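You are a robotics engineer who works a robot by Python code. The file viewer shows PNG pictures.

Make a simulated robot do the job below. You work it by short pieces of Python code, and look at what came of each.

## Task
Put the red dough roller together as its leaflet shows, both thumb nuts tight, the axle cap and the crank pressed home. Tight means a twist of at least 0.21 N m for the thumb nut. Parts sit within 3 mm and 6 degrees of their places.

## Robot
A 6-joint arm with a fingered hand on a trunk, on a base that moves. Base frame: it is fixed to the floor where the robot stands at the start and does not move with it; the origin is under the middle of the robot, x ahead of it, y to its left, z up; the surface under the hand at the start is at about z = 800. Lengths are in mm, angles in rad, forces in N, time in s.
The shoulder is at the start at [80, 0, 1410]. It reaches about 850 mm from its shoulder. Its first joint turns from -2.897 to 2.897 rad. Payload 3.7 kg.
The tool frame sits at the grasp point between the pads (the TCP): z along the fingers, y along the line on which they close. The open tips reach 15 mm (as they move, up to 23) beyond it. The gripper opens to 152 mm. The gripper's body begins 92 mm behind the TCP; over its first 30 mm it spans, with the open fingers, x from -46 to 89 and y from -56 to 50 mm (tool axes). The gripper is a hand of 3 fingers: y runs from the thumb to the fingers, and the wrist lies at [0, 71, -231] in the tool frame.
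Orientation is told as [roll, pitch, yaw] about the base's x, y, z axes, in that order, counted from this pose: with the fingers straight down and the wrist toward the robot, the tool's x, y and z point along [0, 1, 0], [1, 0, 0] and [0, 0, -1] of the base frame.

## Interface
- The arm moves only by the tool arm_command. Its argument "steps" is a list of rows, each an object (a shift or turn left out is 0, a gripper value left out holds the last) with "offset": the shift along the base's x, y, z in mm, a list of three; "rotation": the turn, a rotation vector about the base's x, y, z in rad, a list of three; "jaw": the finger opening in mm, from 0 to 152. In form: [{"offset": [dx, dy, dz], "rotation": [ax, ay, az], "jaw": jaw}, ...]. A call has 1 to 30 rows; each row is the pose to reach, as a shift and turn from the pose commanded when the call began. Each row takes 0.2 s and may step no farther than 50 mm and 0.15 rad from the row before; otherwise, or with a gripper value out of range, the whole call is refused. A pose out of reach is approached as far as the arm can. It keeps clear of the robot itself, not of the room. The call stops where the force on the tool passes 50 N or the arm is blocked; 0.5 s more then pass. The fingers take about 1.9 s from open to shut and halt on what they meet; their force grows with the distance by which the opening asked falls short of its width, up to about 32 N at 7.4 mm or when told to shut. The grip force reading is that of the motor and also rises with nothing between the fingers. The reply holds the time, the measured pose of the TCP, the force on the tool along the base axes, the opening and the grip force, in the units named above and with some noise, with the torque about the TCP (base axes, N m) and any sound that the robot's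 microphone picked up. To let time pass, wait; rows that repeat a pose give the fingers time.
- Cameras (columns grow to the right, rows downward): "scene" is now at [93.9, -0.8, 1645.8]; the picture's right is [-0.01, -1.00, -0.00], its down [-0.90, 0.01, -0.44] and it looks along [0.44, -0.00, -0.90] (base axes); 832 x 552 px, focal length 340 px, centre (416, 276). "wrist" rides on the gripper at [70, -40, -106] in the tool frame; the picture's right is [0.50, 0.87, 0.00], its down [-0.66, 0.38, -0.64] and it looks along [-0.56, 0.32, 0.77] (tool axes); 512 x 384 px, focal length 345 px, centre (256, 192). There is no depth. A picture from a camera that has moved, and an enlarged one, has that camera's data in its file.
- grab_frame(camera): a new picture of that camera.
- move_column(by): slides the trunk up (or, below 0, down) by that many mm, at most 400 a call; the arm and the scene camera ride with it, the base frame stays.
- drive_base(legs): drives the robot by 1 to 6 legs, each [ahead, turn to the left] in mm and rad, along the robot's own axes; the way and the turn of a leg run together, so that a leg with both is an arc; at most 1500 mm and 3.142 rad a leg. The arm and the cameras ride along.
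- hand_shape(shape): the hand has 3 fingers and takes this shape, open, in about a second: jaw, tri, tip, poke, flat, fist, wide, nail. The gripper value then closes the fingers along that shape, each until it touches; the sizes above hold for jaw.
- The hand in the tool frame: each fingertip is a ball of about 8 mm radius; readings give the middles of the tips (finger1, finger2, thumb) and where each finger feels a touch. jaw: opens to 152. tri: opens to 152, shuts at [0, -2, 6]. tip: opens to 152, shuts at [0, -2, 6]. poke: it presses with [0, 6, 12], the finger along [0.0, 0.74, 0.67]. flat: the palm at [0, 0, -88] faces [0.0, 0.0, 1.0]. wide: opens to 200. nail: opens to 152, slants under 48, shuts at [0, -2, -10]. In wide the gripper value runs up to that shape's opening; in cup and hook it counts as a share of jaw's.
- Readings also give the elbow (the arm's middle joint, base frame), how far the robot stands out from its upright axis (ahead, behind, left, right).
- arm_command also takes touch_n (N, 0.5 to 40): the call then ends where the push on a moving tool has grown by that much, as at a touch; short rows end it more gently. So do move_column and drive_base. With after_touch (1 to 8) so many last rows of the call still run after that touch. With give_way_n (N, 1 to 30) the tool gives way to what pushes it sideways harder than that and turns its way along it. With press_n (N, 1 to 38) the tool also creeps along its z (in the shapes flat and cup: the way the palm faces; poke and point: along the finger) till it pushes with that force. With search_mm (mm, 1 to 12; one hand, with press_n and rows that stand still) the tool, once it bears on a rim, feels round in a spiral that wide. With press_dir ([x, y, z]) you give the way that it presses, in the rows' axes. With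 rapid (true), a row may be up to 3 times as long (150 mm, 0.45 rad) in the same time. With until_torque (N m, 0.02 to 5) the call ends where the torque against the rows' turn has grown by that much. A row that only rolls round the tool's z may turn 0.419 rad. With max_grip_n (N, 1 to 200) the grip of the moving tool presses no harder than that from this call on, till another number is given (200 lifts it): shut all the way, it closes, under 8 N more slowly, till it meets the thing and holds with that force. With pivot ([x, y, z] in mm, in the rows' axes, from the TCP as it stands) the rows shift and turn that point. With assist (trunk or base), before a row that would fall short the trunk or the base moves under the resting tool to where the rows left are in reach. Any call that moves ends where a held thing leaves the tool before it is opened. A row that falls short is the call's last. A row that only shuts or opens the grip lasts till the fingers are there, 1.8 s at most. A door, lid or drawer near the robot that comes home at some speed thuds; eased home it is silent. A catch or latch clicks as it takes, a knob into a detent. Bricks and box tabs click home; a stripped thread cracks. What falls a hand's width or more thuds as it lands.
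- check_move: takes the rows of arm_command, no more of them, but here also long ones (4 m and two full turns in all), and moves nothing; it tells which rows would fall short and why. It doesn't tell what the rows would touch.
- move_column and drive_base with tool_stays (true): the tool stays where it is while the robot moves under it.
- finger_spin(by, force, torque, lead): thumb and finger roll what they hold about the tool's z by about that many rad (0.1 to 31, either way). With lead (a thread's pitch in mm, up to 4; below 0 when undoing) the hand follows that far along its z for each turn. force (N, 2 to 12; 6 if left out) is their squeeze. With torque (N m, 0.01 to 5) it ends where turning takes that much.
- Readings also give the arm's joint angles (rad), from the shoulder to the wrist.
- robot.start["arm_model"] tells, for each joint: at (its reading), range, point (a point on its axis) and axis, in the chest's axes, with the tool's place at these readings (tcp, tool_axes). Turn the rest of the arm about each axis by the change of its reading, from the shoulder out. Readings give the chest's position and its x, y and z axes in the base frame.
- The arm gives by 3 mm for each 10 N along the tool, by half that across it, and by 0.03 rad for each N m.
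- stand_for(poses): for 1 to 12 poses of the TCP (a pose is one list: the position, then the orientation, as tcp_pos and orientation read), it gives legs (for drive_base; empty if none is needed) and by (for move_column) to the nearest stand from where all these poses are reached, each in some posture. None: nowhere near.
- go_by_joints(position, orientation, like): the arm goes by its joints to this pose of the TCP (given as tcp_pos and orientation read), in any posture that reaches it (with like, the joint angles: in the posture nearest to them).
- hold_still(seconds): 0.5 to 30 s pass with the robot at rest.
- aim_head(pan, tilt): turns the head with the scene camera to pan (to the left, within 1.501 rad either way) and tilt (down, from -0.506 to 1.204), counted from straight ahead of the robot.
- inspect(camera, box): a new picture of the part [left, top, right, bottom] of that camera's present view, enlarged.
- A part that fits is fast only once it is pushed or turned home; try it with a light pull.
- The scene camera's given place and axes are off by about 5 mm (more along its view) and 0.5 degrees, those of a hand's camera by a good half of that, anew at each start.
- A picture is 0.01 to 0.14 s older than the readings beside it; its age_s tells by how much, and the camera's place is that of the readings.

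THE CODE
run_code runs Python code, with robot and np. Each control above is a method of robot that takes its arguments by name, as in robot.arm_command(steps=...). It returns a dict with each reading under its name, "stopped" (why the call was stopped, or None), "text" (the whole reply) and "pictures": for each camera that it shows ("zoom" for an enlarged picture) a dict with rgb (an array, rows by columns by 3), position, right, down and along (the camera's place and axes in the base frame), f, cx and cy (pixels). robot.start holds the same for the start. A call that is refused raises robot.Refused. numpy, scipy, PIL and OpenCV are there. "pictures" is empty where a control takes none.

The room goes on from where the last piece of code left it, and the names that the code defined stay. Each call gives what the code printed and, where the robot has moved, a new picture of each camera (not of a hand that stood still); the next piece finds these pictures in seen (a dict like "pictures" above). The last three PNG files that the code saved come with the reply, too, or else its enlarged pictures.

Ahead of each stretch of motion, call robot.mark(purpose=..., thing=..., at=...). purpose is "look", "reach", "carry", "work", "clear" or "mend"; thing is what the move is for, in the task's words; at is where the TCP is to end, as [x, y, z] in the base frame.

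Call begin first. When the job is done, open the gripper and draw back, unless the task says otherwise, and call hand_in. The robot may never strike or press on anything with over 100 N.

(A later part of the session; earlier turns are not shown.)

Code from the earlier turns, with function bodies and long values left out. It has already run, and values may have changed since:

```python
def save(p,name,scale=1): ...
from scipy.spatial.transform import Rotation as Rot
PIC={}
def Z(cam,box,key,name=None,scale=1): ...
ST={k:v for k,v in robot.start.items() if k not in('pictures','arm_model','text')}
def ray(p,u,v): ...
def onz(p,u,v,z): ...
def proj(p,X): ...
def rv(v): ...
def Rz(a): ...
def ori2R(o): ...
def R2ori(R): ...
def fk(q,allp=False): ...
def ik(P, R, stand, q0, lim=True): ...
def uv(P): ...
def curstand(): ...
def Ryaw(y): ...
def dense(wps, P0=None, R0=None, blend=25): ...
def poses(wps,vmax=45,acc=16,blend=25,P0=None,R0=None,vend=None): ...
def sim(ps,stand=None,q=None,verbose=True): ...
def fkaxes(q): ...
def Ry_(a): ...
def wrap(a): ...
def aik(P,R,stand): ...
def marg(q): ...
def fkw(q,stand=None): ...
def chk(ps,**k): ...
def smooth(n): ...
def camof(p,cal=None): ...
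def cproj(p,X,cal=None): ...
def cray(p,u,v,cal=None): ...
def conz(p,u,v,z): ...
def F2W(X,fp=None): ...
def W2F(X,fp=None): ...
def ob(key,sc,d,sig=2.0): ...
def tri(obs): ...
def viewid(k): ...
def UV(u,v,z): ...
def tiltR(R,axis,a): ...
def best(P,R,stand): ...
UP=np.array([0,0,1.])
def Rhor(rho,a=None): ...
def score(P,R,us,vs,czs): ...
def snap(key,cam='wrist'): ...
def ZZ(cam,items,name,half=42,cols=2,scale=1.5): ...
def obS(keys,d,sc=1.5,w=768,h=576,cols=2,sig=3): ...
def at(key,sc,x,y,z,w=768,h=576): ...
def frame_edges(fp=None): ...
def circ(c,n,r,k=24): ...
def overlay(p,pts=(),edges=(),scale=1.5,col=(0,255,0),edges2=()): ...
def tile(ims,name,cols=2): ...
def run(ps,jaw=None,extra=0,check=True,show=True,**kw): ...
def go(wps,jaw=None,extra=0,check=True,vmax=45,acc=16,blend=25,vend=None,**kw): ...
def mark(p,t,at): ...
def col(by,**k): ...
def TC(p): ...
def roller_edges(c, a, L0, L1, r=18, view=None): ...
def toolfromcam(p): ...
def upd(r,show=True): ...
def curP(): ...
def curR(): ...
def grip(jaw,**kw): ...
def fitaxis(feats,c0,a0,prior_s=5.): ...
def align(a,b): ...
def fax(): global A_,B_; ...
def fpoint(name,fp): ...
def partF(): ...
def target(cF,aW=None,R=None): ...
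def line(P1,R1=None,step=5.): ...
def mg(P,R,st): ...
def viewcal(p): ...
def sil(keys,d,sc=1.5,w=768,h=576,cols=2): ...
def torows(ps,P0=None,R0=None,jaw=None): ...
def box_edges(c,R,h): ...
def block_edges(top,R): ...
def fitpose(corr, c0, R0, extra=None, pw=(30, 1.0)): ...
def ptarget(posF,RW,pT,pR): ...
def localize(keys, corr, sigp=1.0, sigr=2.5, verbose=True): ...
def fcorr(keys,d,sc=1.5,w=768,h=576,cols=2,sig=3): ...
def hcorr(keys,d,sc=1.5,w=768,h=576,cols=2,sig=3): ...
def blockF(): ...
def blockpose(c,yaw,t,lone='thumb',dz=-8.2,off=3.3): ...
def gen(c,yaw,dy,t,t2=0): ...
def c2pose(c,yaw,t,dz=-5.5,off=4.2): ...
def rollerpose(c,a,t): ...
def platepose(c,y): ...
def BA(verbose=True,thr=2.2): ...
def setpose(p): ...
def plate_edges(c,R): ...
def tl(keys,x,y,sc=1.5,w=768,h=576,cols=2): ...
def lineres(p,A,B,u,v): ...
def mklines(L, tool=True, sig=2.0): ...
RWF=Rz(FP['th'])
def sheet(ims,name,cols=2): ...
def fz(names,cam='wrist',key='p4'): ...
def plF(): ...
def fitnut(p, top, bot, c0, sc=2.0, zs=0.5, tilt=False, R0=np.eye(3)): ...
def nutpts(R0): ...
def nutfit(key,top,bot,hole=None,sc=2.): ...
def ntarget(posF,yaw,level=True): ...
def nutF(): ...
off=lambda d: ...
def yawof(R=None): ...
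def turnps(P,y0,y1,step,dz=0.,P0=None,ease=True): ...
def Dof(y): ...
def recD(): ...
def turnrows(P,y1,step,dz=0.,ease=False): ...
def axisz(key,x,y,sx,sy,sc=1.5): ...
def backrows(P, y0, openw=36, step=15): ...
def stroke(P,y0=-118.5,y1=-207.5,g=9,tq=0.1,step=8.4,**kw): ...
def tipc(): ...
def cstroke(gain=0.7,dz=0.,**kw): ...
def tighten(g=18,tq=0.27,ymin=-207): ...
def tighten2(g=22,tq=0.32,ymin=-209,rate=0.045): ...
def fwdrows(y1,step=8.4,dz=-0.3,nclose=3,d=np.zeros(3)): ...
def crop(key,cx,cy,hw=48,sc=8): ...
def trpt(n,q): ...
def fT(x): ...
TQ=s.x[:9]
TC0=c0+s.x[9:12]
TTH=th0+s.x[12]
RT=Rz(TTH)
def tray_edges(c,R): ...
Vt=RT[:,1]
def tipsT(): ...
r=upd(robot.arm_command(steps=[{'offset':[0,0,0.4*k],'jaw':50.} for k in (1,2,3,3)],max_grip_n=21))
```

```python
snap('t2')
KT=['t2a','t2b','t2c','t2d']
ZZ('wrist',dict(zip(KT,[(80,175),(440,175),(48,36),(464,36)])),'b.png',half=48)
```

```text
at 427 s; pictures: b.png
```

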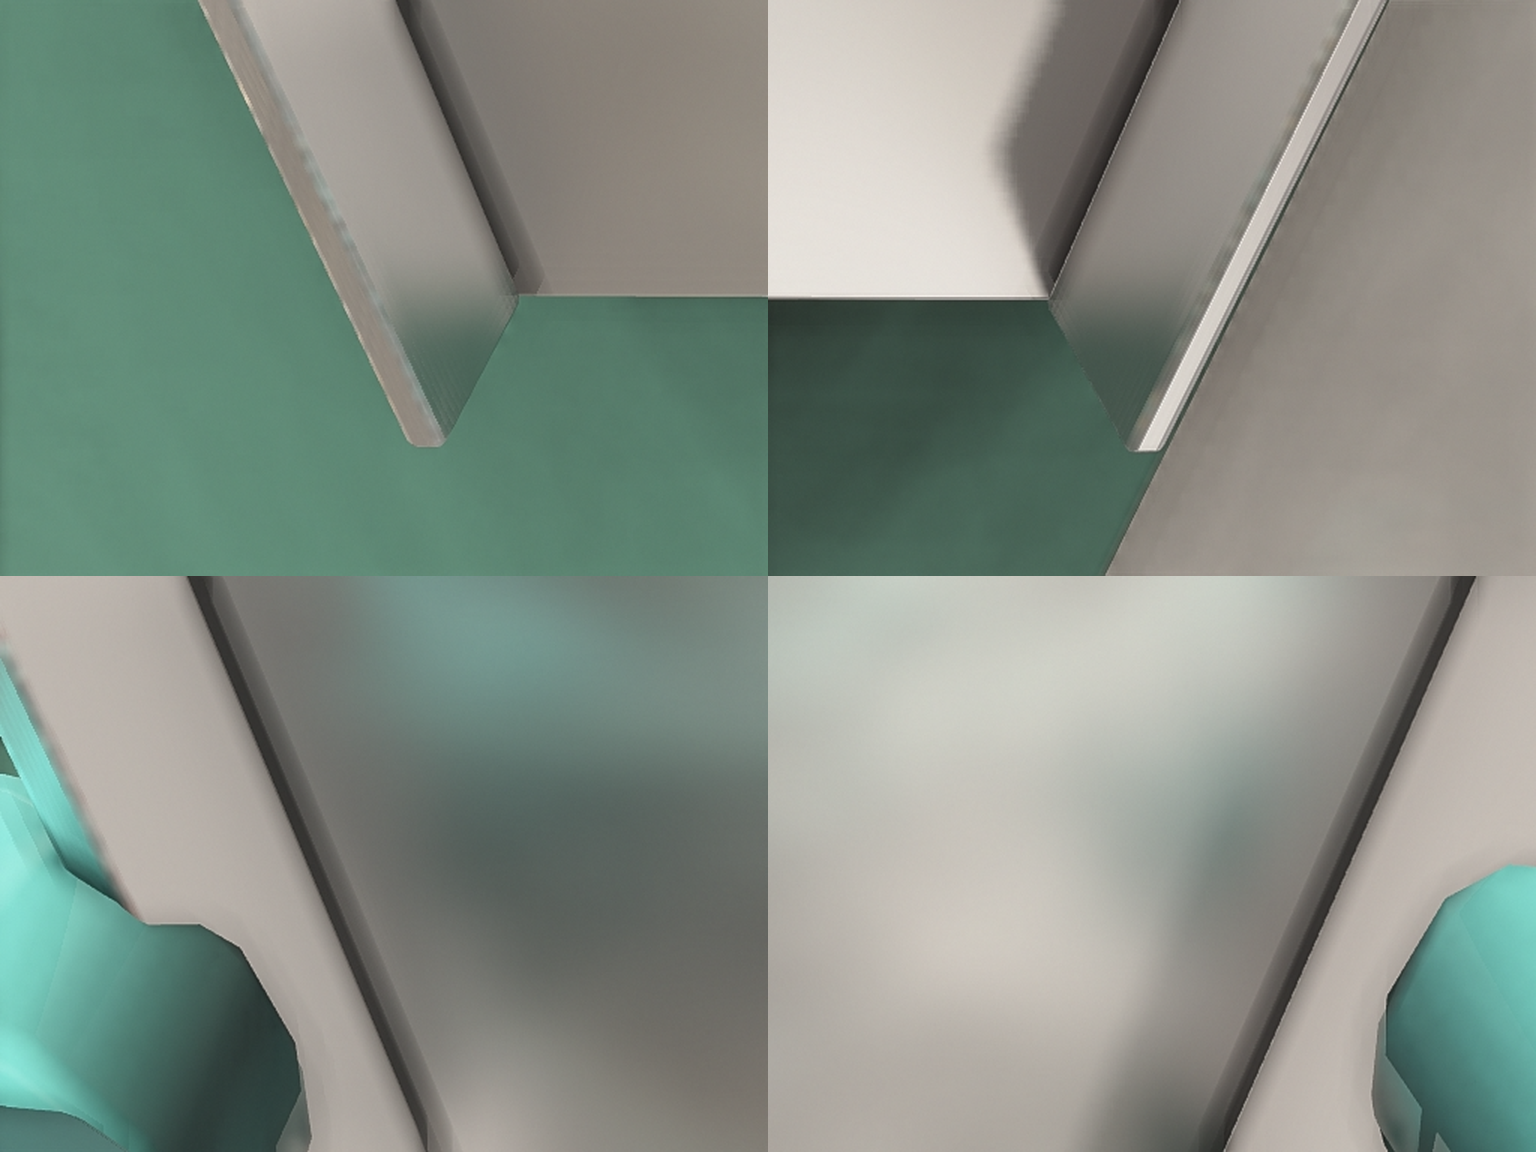

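```python
L_,Wd,Hr,t_=TQ[:4]
def trayfit(KT,pts,lines,c0,R0):
    loc={'ntL':(-L_,Wd,Hr),'ntR':(-L_,-Wd,Hr),'niL':(-L_,Wd-t_,0),'niR':(-L_,-Wd+t_,0)}
    LN={'iL':((0,Wd-t_,0),(-L_,Wd-t_,0)),'iR':((0,-Wd+t_,0),(-L_,-Wd+t_,0)),'oL':((0,Wd,Hr),(-L_,Wd,Hr)),'oR':((0,-Wd,Hr),(-L_,-Wd,Hr))}
    c,R=fitpose(hcorr(KT,[(loc[n],q) for n,q in pts]),c0,R0,mklines([(KT,q,*LN[n]) for n,q in lines]))
    print(c,np.degrees(Rot.from_matrix(R0.T@R).as_rotvec())); return c,R
tT0=curR().T@(TC0-curP()); tR0=curR().T@RT; print(tT0)
tT,tR=trayfit(KT,[('ntL',(411,446)),('ntR',(1161,451)),('niL',(519,295)),('niR',(1048,299))],[('oL',(198,1)),('oR',(1384,1)),('iL',(398,2)),('iR',(1179,2)),('iL',(190,578)),('iL',(427,1150)),('iR',(1476,578)),('iR',(1225,1150))],tT0,tR0)
print([ (tR.T@(np.array(t)-tT)).round(1) for t in ST['fingertips']])
for z in (6,9,12): print(z,(tR.T@(np.array([-17*.866,8.5,z])-tT)).round(1))
```

```text
[ 70.07  -39.019   8.41 ]
res [-0.2 -0.4 -0.1 -0.4  0.2  0.4 -0.2  0.3 -0.4 -0.6  0.3  0.1  0.3 -0.2 -0.   0.2] sd [0.145 0.191 0.16  0.003 0.003 0.002]
[ 70.702 -39.165   7.734] [ 0.023 -0.069 -0.243]
[array([-34.3, -78.3,   6.9]), array([-126.8,    0.6,    1.6]), array([-35.7,  79.4,   6. ])]
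6 [-97.6   1.4   6.3]
9 [-97.8   1.4   3.3]
12 [-97.9   1.4   0.3]
at 427 s; pictures: none, as the robot has not moved
```

```python
r=upd(robot.arm_command(steps=[{'offset':[0,0,0.3],'jaw':38.}]*4,max_grip_n=34)); print(r['fingertips'])
def tipsH(): return np.array([(tR.T@(np.array(t)-tT)) for t in ST['fingertips']]).round(1)
print(tipsH())
```

```text
t 428.0 stop: None | P [552.7 126.4 847.3] ori [-0.043 -0.015 -2.395] F [2.4, -1.4, 4.2] T [0.16, -0.23, -0.12] w 110.8 gf 32.4
    {'mean force': [1.86, -0.38, 3.8], 'touch': [[77.0, 41.9, 0.4], None, [2.3, -84.3, 2.8]], "joints allow a turn about the tool's z of": [0.524, -1.745]}
[[79.9, 45.9, 2.2], [-22.8, 12.2, 10.2], [-0.7, -88.7, 3.4]]
[[ -34.3  -78.3    6.9]
 [-106.7    2.2    2.6]
 [ -36.8   78.6    6.3]]
at 428 s; pictures: scene, wrist
```

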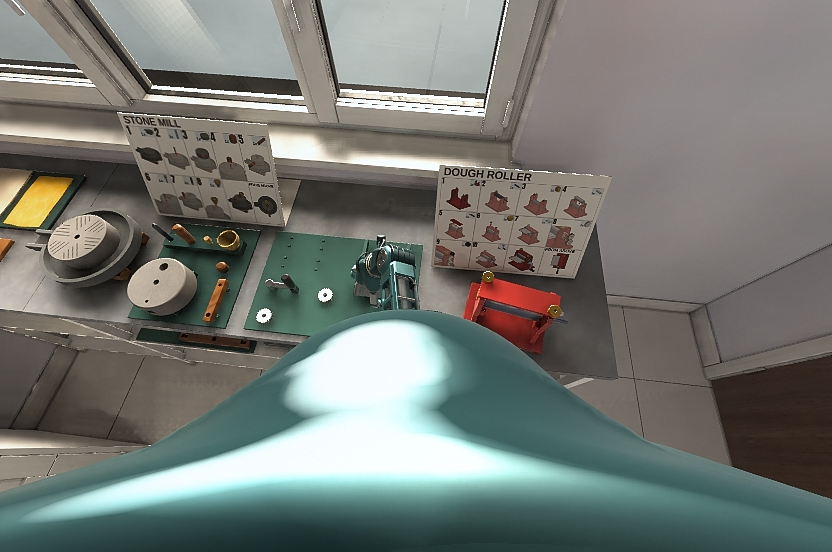

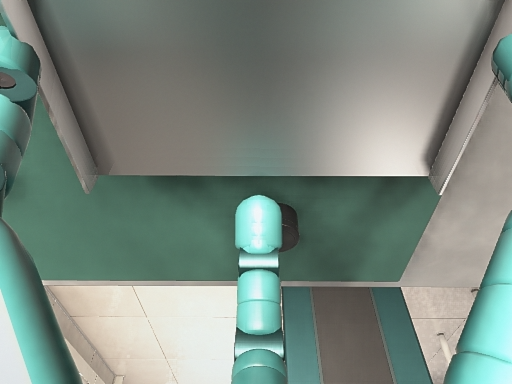

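```python
T=np.array(ST['fingertips']); pv=curR()@((T[0]+T[2])/2)
ax=curR()@(T[2]-T[0]); ax/=np.linalg.norm(ax); print(ax,Vt,pv)
rows=[{'offset':[0,0,0],'rotation':list(-ax*np.radians(4.5)*k/5)} for k in range(1,6)]
r=upd(robot.arm_command(steps=rows+[rows[-1]],pivot=list(pv),touch_n=14)); print(r['fingertips'])
snap('t3')
KT=['t3a','t3b','t3c','t3d']
ZZ('wrist',dict(zip(KT,[(80,175),(440,175),(48,36),(464,36)])),'b.png',half=48)
```

```text
[0.281 0.96  0.002] [0.292 0.957 0.   ] [ 42.442 -14.472  -4.821]
t 429.4 stop: None | P [552.3 127.5 843.7] ori [ 0.022  0.024 -2.389] F [1.3, 0.4, 2.8] T [0.16, -0.15, -0.11] w 110.8 gf 31.8
    {'touch': [[77.4, 41.8, 0.6], None, [2.3, -84.3, 2.1]], "joints allow a turn about the tool's z of": [0.524, -5.411]}
[[79.9, 45.9, 2.2], [-22.8, 12.2, 10.2], [-0.7, -88.7, 3.4]]
at 429 s; pictures: scene, wrist, b.png
```

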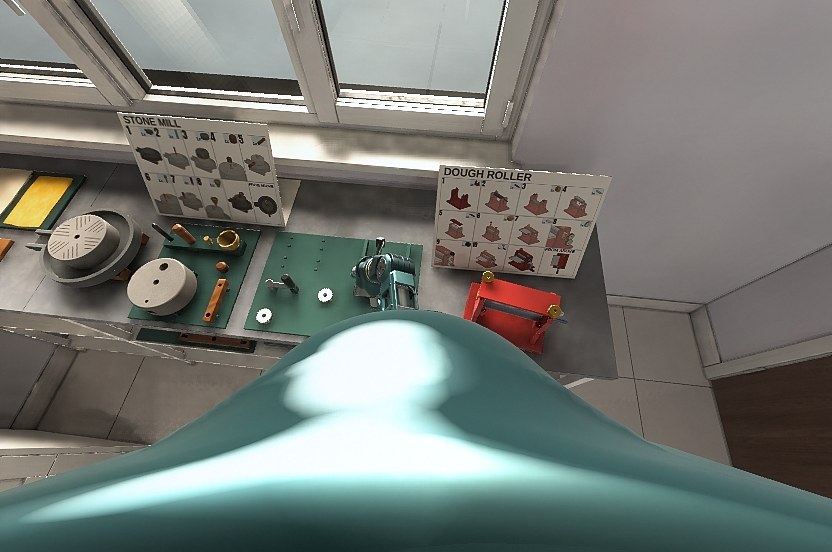

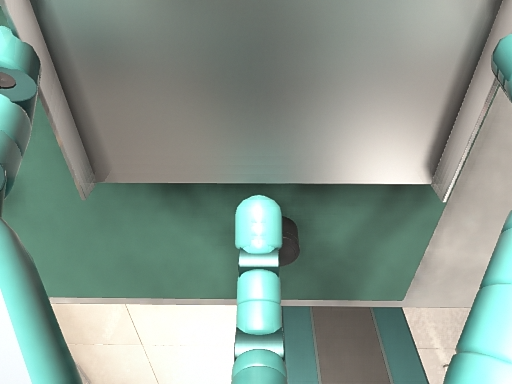

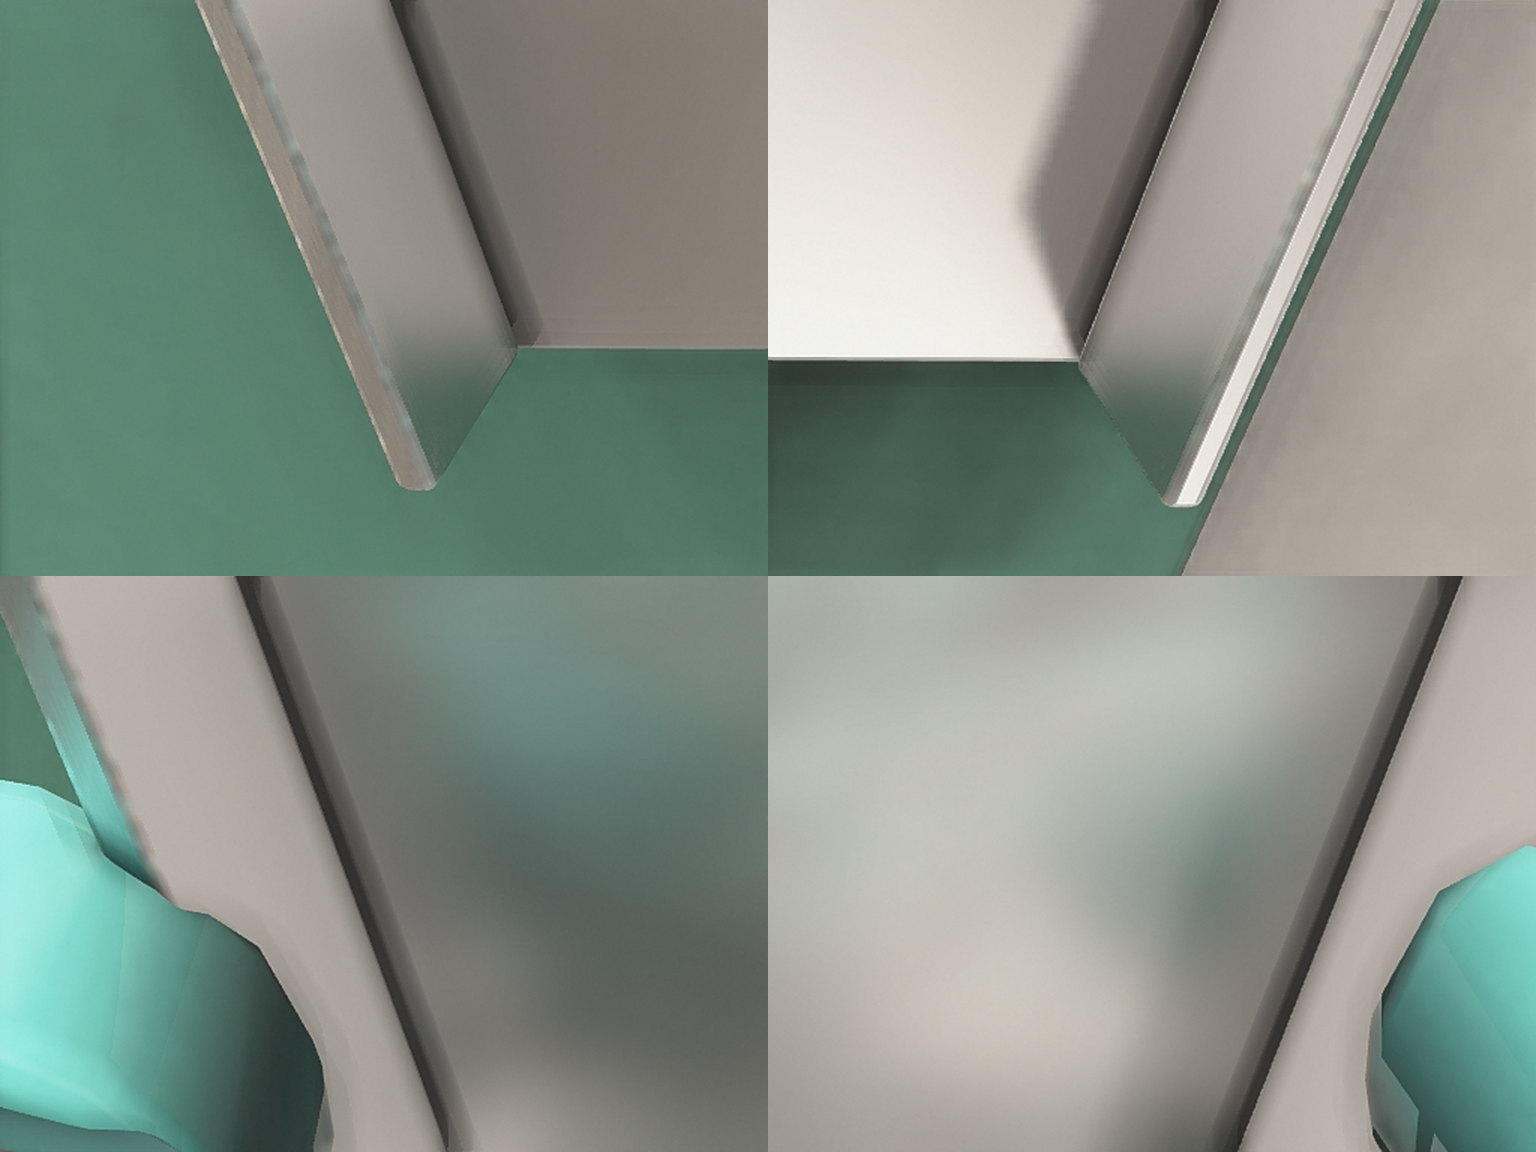

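```python
tT,tR=trayfit(KT,[('ntL',(400,489)),('ntR',(1200,506)),('niL',(517,347)),('niR',(1079,361))],[('oL',(195,1)),('oR',(1424,1)),('iL',(390,2)),('iR',(1218,2)),('iL',(236,578)),('iL',(447,1150)),('iR',(1462,578)),('iR',(1239,1150))],tT,tR)
print(tipsH())
r=upd(robot.arm_command(steps=[{'offset':[0,0,0.2*k],'jaw':10.} for k in (1,2,3,3)])); print(r['fingertips']); print(tipsH())
```

```text
res [-0.2 -0.3 -0.  -0.3  0.2  0.4 -0.2  0.2 -0.1  0.  -0.  -0.3  0.   0.1 -0.1  0.2] sd [0.141 0.194 0.162 0.003 0.003 0.002]
[ 69.801 -38.436  11.146] [-0.547  4.373  0.189]
[[ -33.9  -78.1    6.9]
 [-105.5    2.7   -2.1]
 [ -35.9   78.8    7.7]]
t 430.4 stop: None | P [551.7 127.6 844. ] ori [ 0.021  0.022 -2.388] F [2.6, -1.5, 3.0] T [0.17, -0.13, -0.12] w 110.8 gf 31.8
    {'touch': [[77.4, 42.0, 0.0], None, [2.7, -84.1, 2.2]], "joints allow a turn about the tool's z of": [0.524, -5.411]}
[[79.9, 45.9, 2.2], [-22.8, 12.2, 10.2], [-0.7, -88.7, 3.4]]
[[ -33.9  -78.1    6.9]
 [-105.5    2.7   -2.1]
 [ -35.9   78.8    7.7]]
at 430 s; pictures: scene, wrist
```

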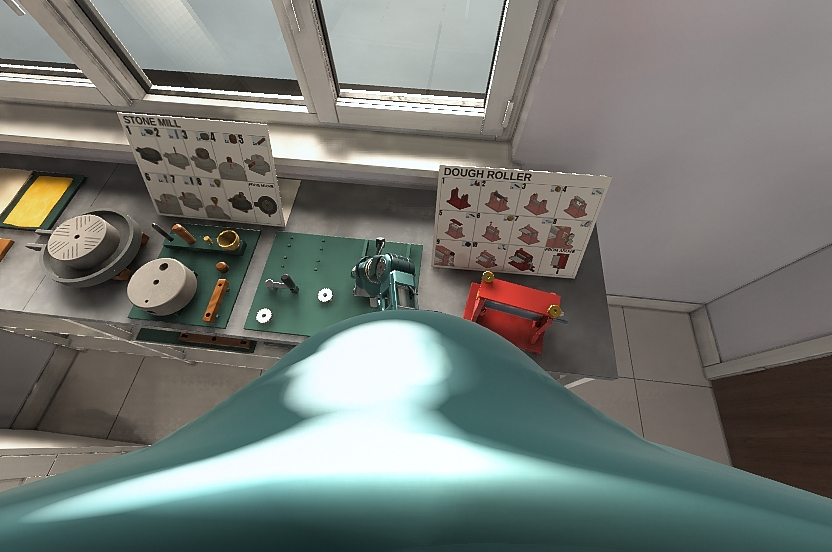

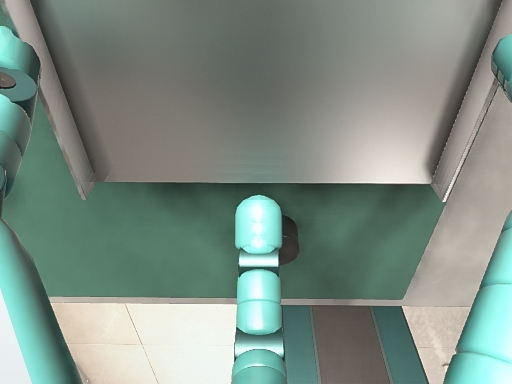

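```python
mark('carry','tray',curP()+[0,0,12])
r=upd(robot.arm_command(steps=[{'offset':[0,0,z]} for z in (2,5,8,11,12,12,12)])); print(r['fingertips'])
snap('t4')
KT=['t4a','t4b','t4c','t4d']
ZZ('wrist',dict(zip(KT,[(80,175),(440,175),(48,36),(464,36)])),'b.png',half=48)
```

```text
t 432.2 stop: stopped in row 7: the held thing left the tool; the commanded pose is now the measured one | P [551.6 125.3 856.6] ori [ 0.021  0.014 -2.386] F [0.3, 0.5, -0.6] T [-0.01, 0.02, -0.01] w 31.1 gf 32.0
    {'mean force': [0.24, -4.2, -0.22], "joints allow a turn about the tool's z of": [0.524, -5.411], 'stopped in row 7': 'the held thing left the tool; the commanded pose is now the measured one'}
[[7.1, 4.1, -2.9], [-3.7, 2.0, -5.2], [-0.3, -9.2, -2.6]]
at 432 s; pictures: scene, wrist, b.png
```

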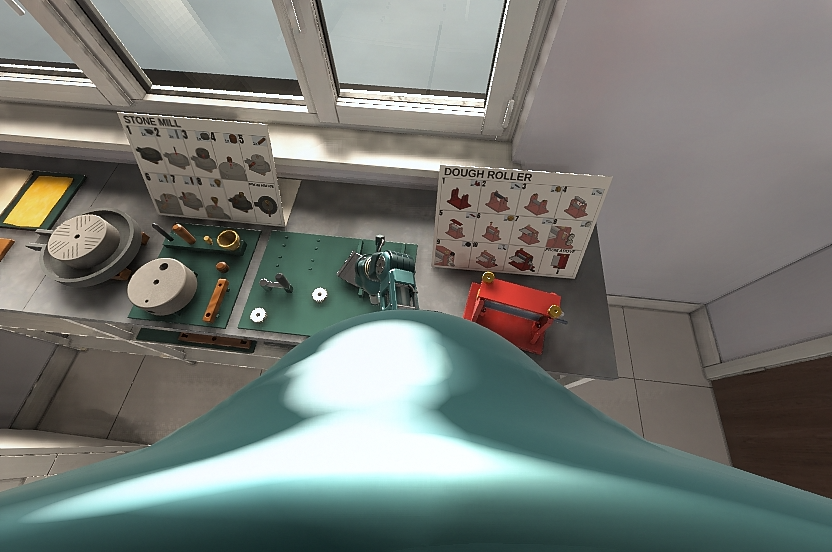

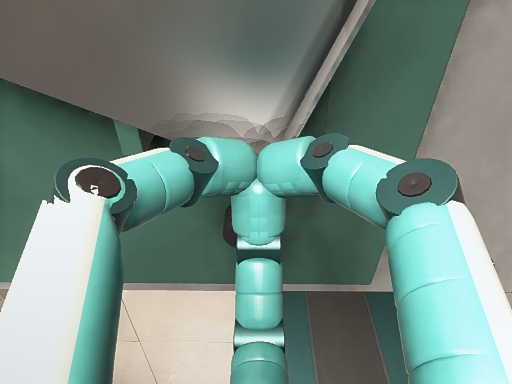

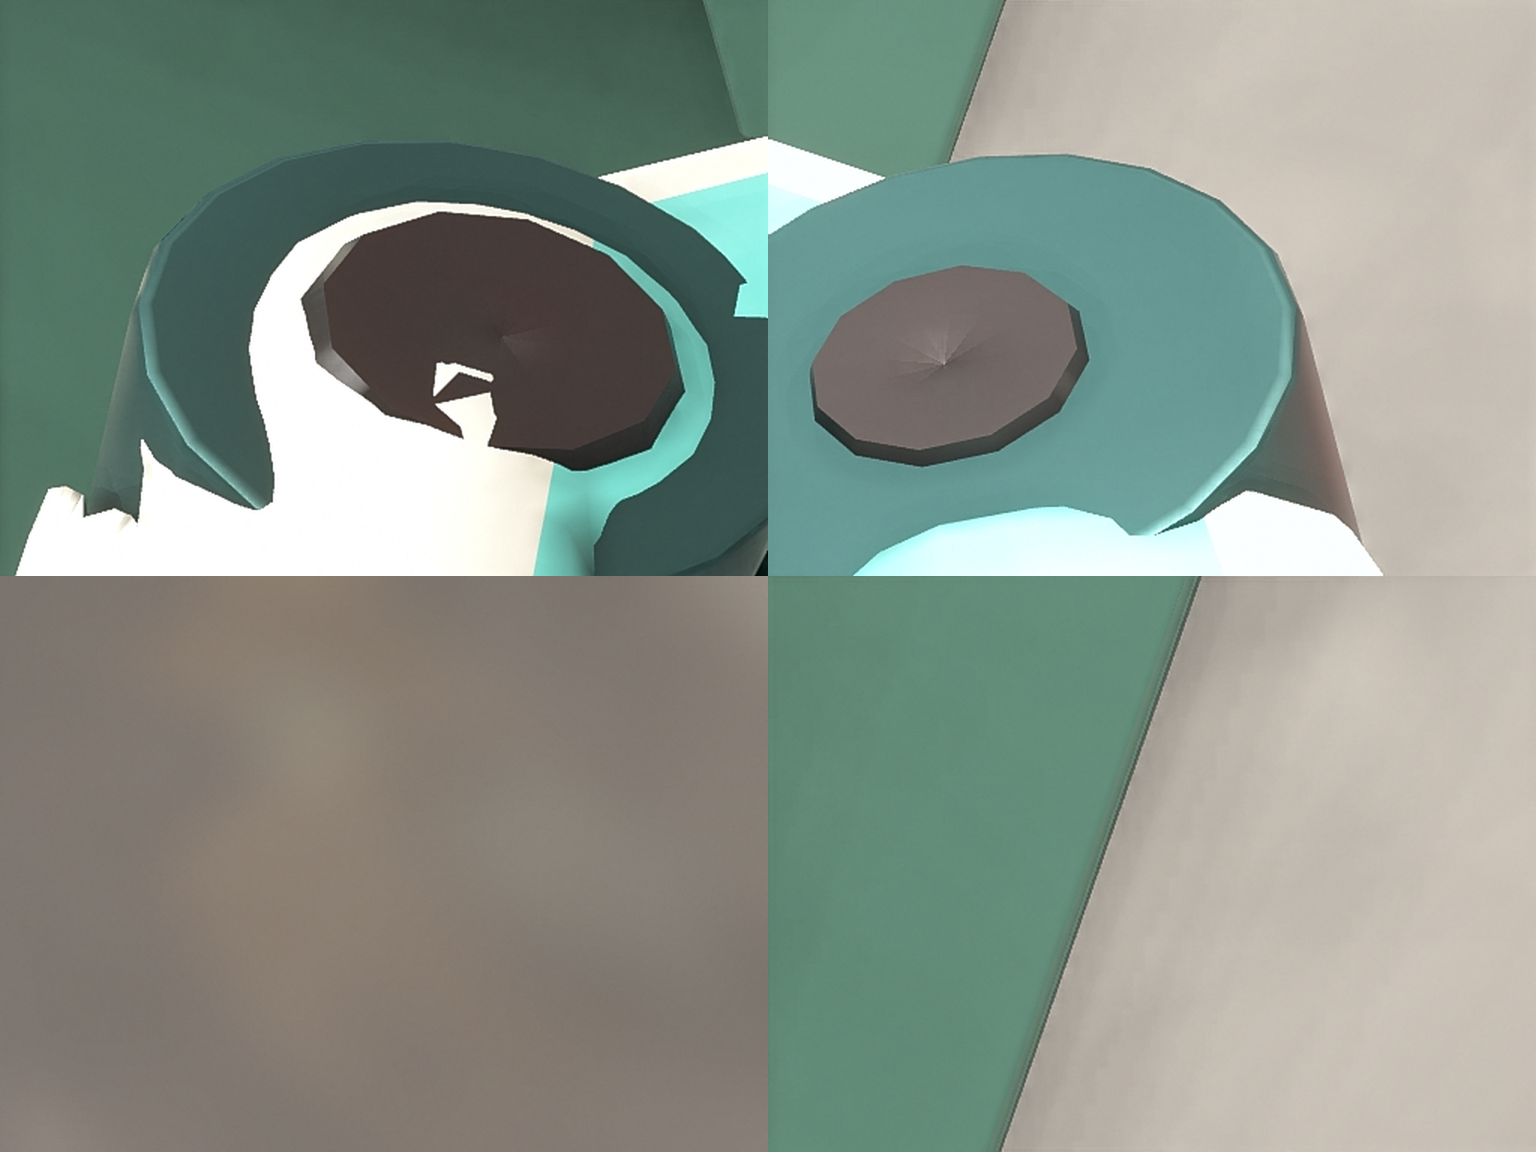

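```python
snap('s8n','scene')
p=Z('scene',[230,222,430,354],'s8m'); overlay(p,scale=1.8).save('a.png')
p=Z('scene',[320,236,410,296],'s8t'); overlay(p,edges=tray_edges(TC0,RT),scale=1.5).save('b.png')
overlay(PIC['t4'],edges=tray_edges(TC0,RT),edges2=circ(UV(429.9,271.2,828.5),UP,12),scale=2.5).save('c.png')
```

```text
at 432 s; pictures: a.png, b.png, c.png
```

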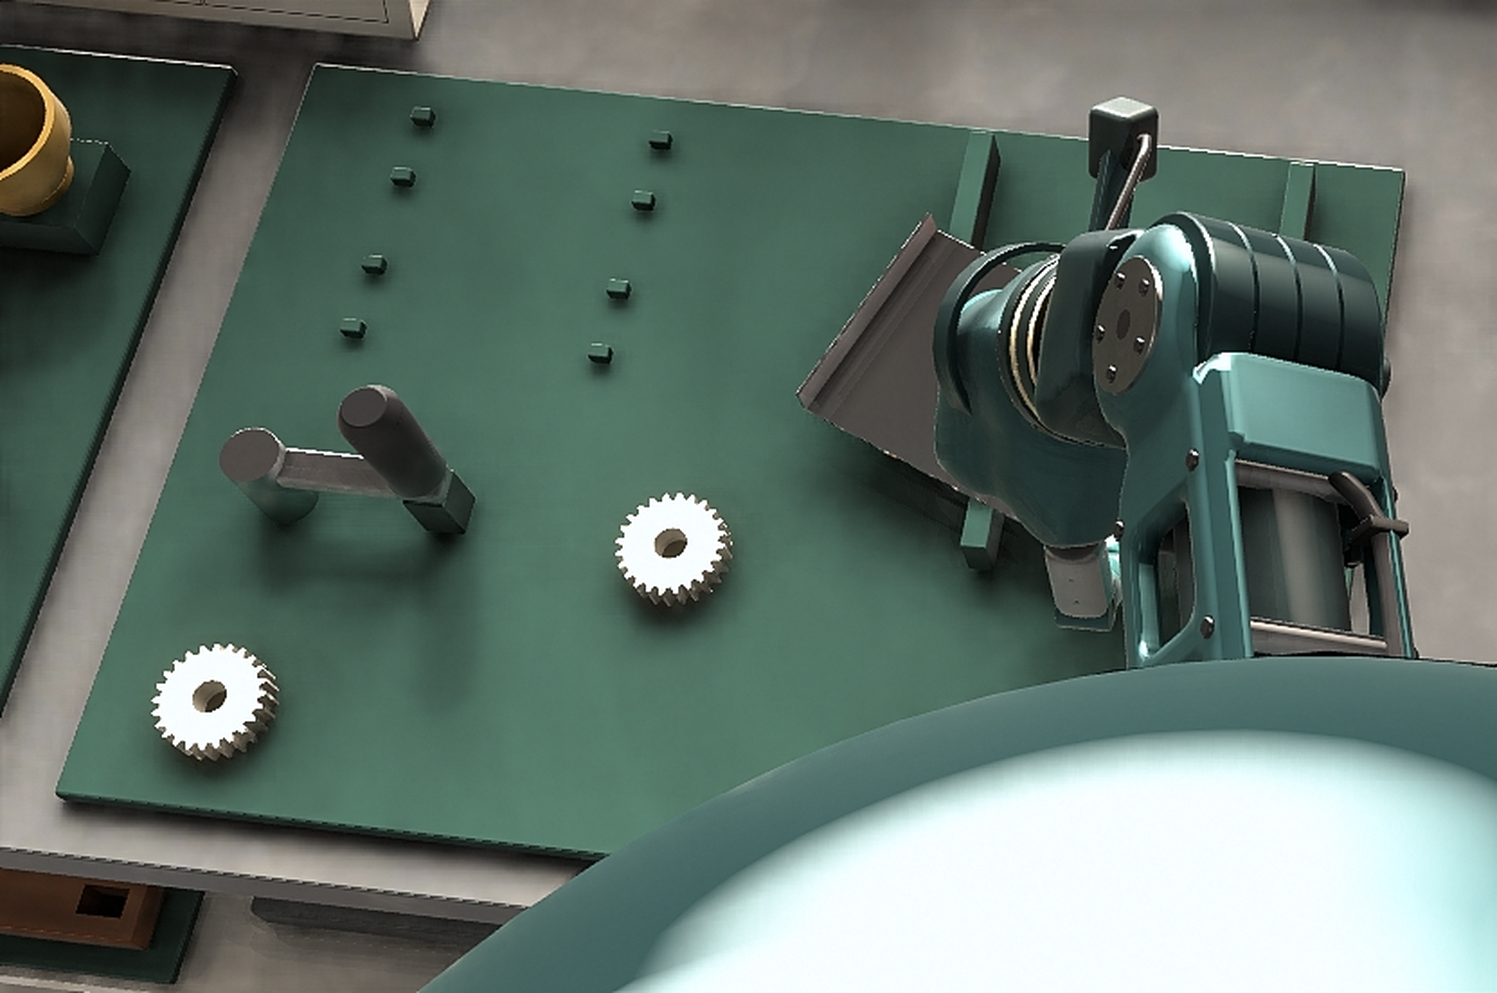

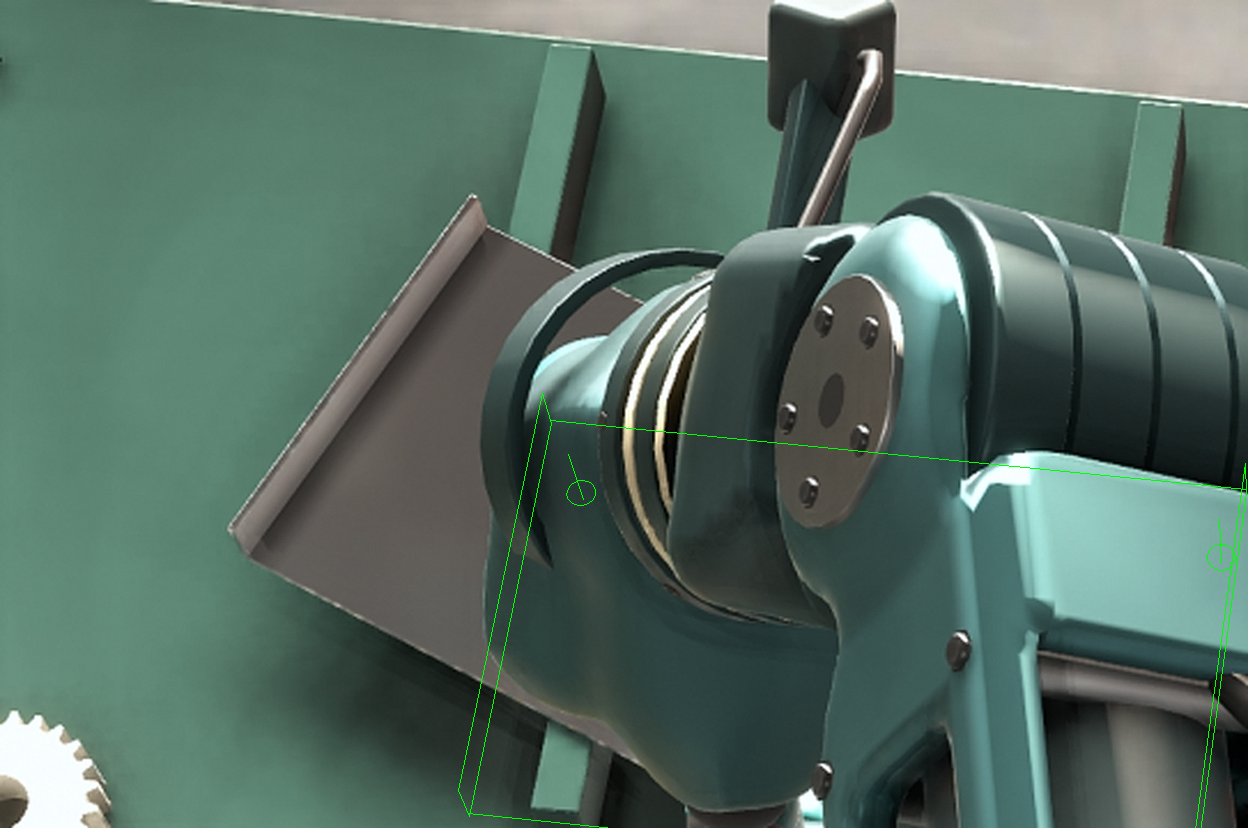

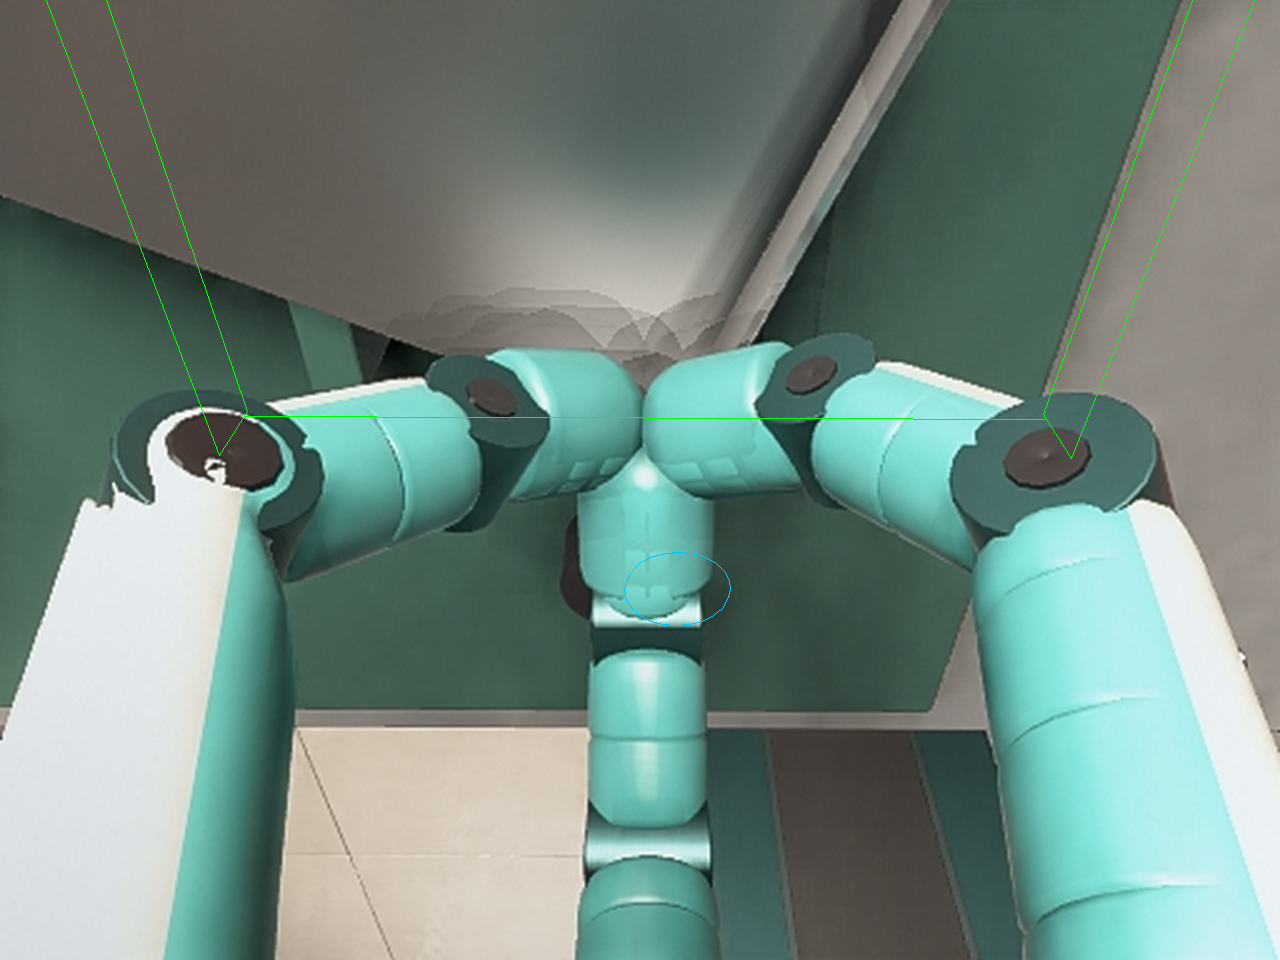

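```python
def W_(key): return PIC[key]
corr=[((0,Wd,Hr),PIC['s8t'],472/1.5,195/1.5,2),((-L_,Wd,Hr),PIC['s8t'],229/1.5,528/1.5,2),((-L_,Wd-t_,0),PIC['s8t'],250/1.5,557/1.5,2),((0,Wd-t_,0),PIC['s8t'],487/1.5,226/1.5,2)]
pw=PIC['t4']
LL=[(pw,0/2.5,196/2.5,(-L_,Wd,0),(-L_,-Wd,0)),(pw,440/2.5,355/2.5,(-L_,Wd,0),(-L_,-Wd,0)),(pw,950/2.5,1/2.5,(0,-Wd,Hr),(-L_,-Wd,Hr)),(pw,752/2.5,340/2.5,(0,-Wd,Hr),(-L_,-Wd,Hr)),(pw,900/2.5,1/2.5,(0,-Wd+t_,0),(-L_,-Wd+t_,0)),
(PIC['s8t'],640/1.5,300/1.5,(0,Wd,0),(0,-Wd,0)),(PIC['s8t'],485/1.5,680/1.5,(-L_,Wd,0),(-L_,-Wd,0))]
ex=lambda c,R:[lineres(p,c+R@np.array(A,float),c+R@np.array(B,float),u,v)/2 for p,u,v,A,B in LL]
TC1,TR1=fitpose(corr,TC0+UV(30,30,0),Rz(TTH-0.35),ex)
print(uv(TC1),np.degrees(Rot.from_matrix(TR1).as_euler('zyx')))
for n in ('ftL','ftR','ntL','ntR','tipL','tipR'): print(n,np.round(uv(TC1+TR1@trpt(n,TQ)),1))
overlay(PIC['s8m'],edges=tray_edges(TC1,TR1),scale=1.8).save('a.png')
overlay(PIC['t4'],edges=tray_edges(TC1,TR1),scale=2).save('b.png')
```

```text
res [ 0.  -0.3  0.4  0.6  0.2  0.3  0.8 -0.4  0.7  0.8  0.8  0.5  0.1 -0.4 -0.1] sd [0.59  0.314 0.853 0.018 0.015 0.007]
[589.876 307.327 837.533] [-39.656   0.159  -2.044]
ftL [618.3 375.1 847.2]
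ftR [561.3 240.3 851.4]
ntL [535.9 410.  845.3]
ntR [478.9 275.2 849.6]
tipL [610.5 372.1 812.9]
tipR [557.2 246.2 816.9]
at 432 s; pictures: a.png, b.png
```

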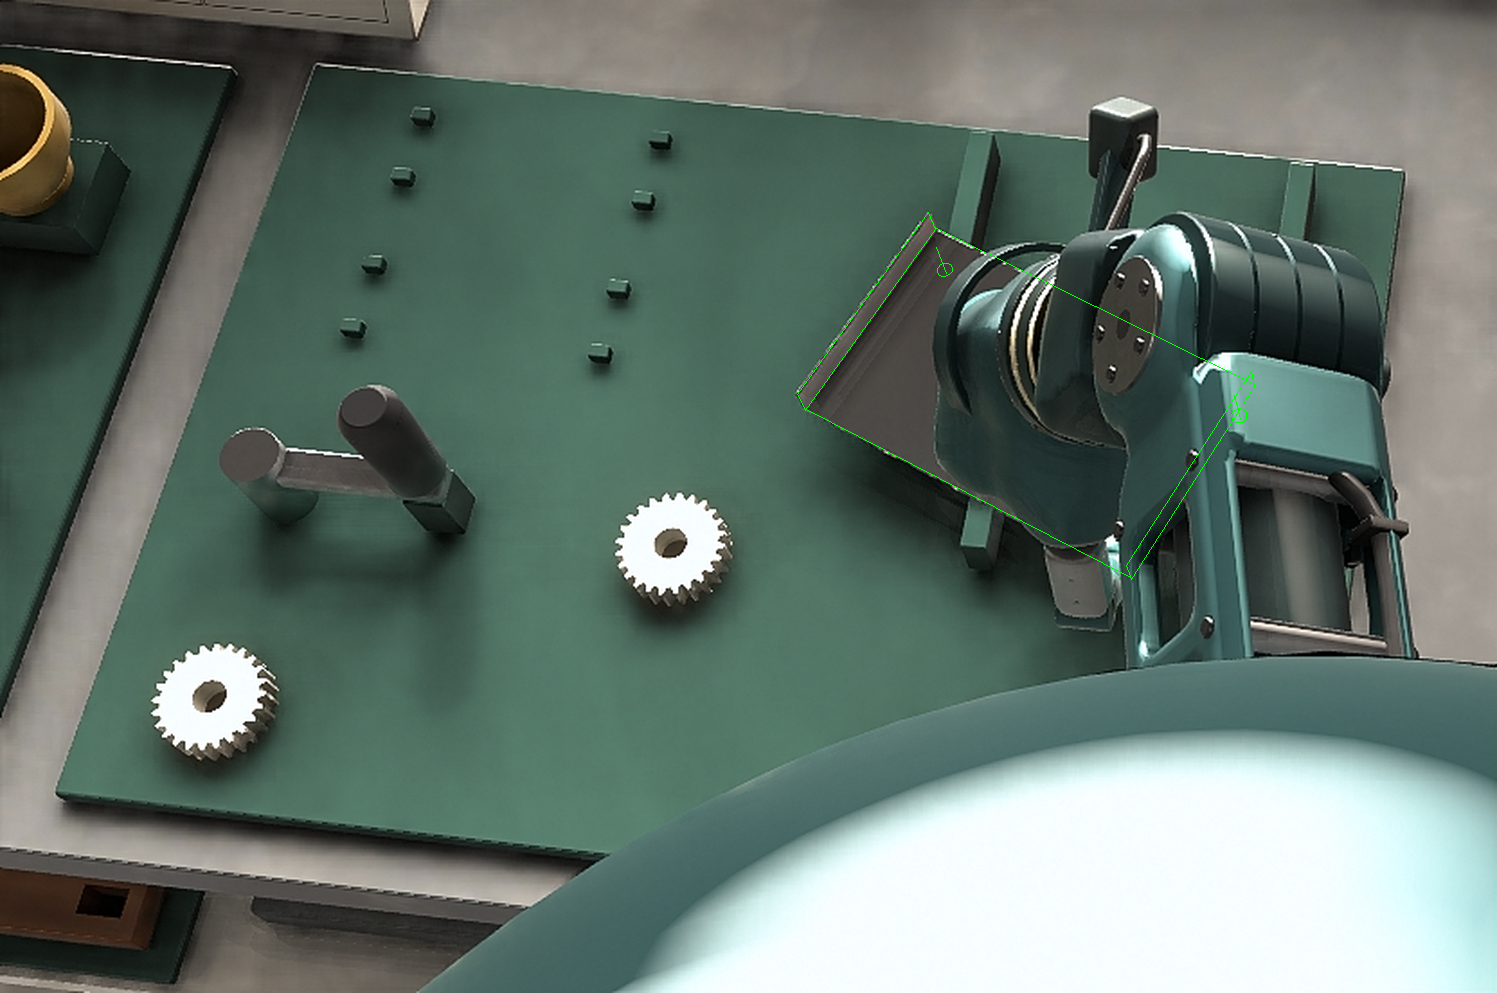

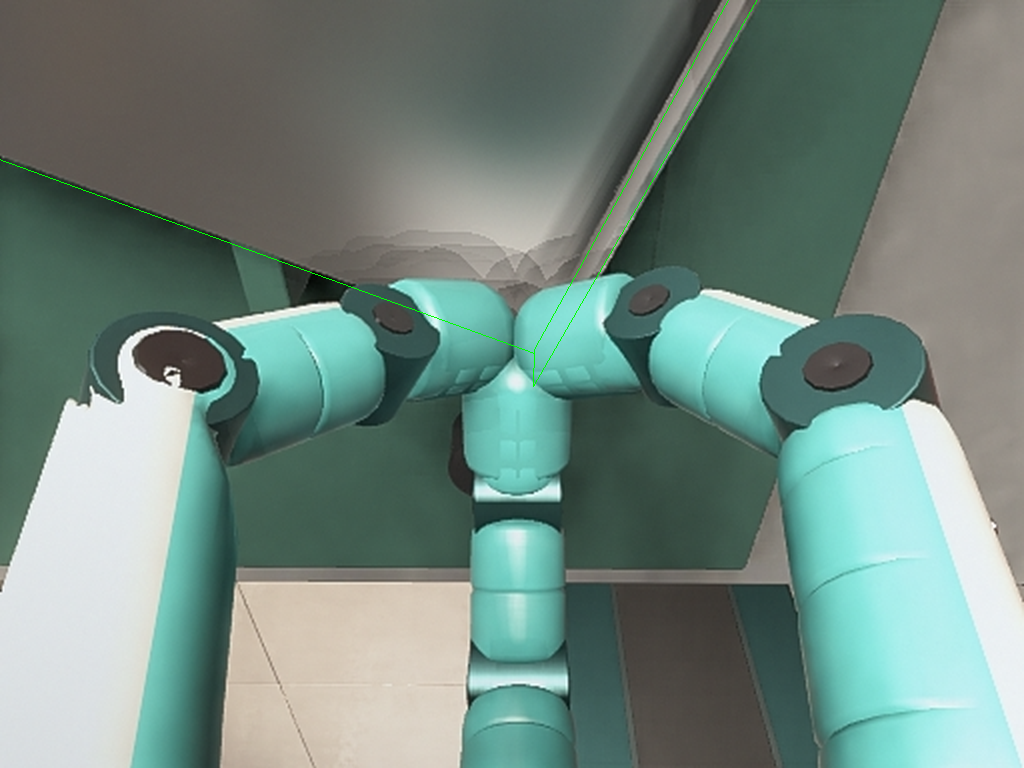

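```python
st=curstand()
def rimR(RTr,rel,roll,pitch=0.):
    # hand for a tray with axes RTr: yaw offset rel, wrist leaning left by roll and toward me by pitch
    Rl=rv(np.array([0,-1.,0])*pitch)@rv(np.array([-1.,0,0])*roll)@Ryaw(np.radians(rel))
    return RTr@Rl
pin=np.array([-47,Wd-0.8,6.])
for rel in (-90,-30):
  for roll in (0,10,20,30):
    out=[]
    for pitch in (0,10,20):
        Rp=rimR(Rz(np.radians(-39.7)),rel,np.radians(roll),np.radians(pitch)); Rf=rimR(RWF,rel,np.radians(roll),np.radians(pitch))
        Pp=TC1+TR1@pin-Rp[:,2]*6
        out.append((pitch,mg(Pp,Rp,st),[ (mg(F2W((x+pin[0],pin[1],z+6))-Rf[:,2]*6,Rf,st) or [None])[0] for x,z in ((-25,92),(-25,118),(-70,122))]))
    print(rel,roll,(Rf[:,2]@RWF).round(2),out)
```

```text
-90 0 [ 0.34  0.   -0.94] [(0, (0.37, 0.41, 1.9), [0.03, -0.04, -0.11]), (10, (0.72, 0.76, 2.1), [0.12, 0.04, -0.03]), (20, (0.8, 0.88, 2.2), [0.21, 0.14, 0.06])]
-90 10 [ 0.34 -0.17 -0.93] [(0, None, [0.1, 0.01, -0.04]), (10, (0.34, 0.38, 2.2), [0.22, 0.13, 0.09]), (20, (0.52, 0.63, 2.5), [0.36, 0.28, 0.23])]
-90 20 [ 0.32 -0.34 -0.88] [(0, None, [0.16, 0.07, 0.03]), (10, None, [0.32, 0.23, 0.2]), (20, None, [0.51, 0.42, 0.4])]
-90 30 [ 0.3  -0.5  -0.81] [(0, None, [0.23, 0.13, 0.1]), (10, None, [0.4, 0.3, 0.29]), (20, None, [0.62, 0.52, 0.42])]
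-30 0 [ 0.34  0.   -0.94] [(0, None, [-0.35, -0.45, -0.52]), (10, None, [-0.27, -0.36, -0.41]), (20, None, [-0.14, -0.23, -0.27])]
-30 10 [ 0.34 -0.17 -0.93] [(0, None, [-0.32, -0.42, -0.48]), (10, None, [-0.22, -0.32, -0.36]), (20, None, [-0.08, -0.17, -0.2])]
-30 20 [ 0.32 -0.34 -0.88] [(0, None, [-0.28, -0.38, -0.44]), (10, None, [-0.18, -0.27, -0.31]), (20, None, [-0.02, -0.12, -0.14])]
-30 30 [ 0.3  -0.5  -0.81] [(0, None, [-0.24, -0.34, -0.4]), (10, None, [-0.14, -0.23, -0.27]), (20, None, [0.02, -0.08, -0.1])]
at 432 s; pictures: none, as the robot has not moved
```

```python
ROLL,PITCH=np.radians(15),np.radians(5)
def rimpose(c,R,dz=0.5,xx=-47.):
    Rp=rimR(R,-90,ROLL,PITCH); return c+R@np.array([xx,Wd-t_-7.2,7.4+dz])-Rp@np.array([0,4.5,6]),Rp
Pg,Rg=rimpose(TC1,Rz(np.radians(-39.66)))
stl=(st[0],st[1],st[2],st[3]-75)
print(uv(Pg),mg(Pg,Rg,stl),mg(Pg+[0,0,45],Rg,stl))
for x,z in ((-25,92),(-25,118),(-60,120)): print(mg(*rimpose(F2W((x,0,z)),RWF),st))
Ph=Pg+[0,0,45+75]
P0=curP();R0=curR()
mark('mend','tray',Ph)
r=go([(P0+[0,0,35],R0),(Ph,Rg)],vmax=35,acc=12,blend=30)
r=upd(robot.hand_shape(shape='jaw'),False)
mark('mend','tray',Pg)
r=col(-75)
snap('t5'); snap('s9n','scene')
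overlay(PIC['t5'],edges=tray_edges(TC1,TR1),scale=2.5).save('a.png')
```

```text
[573.608 390.593 850.046] (0.58, 0.85, 2.4) (0.54, 1.06, 2.5)
(0.19, 1.8, 1.4)
(0.1, 1.89, 1.4)
(0.07, 2.0, 1.4)
t 434.5 stop: None | P [661.1 210.  969.8] ori [ 0.091 -0.261 -2.282] F [0.0, -0.1, 0.0] T [-0.01, -0.01, 0.03] w 9.8 gf 0.1
    {"joints allow a turn about the tool's z of": [0.349, -0.873]}
t 437.0 stop: None | P [661.  209.4 895.3] ori [ 0.089 -0.259 -2.285] F [-0.7, 0.9, -0.7] T [-0.01, 0.02, -0.01] w 151.9 gf 0.1
at 437 s; pictures: scene, wrist, a.png
```

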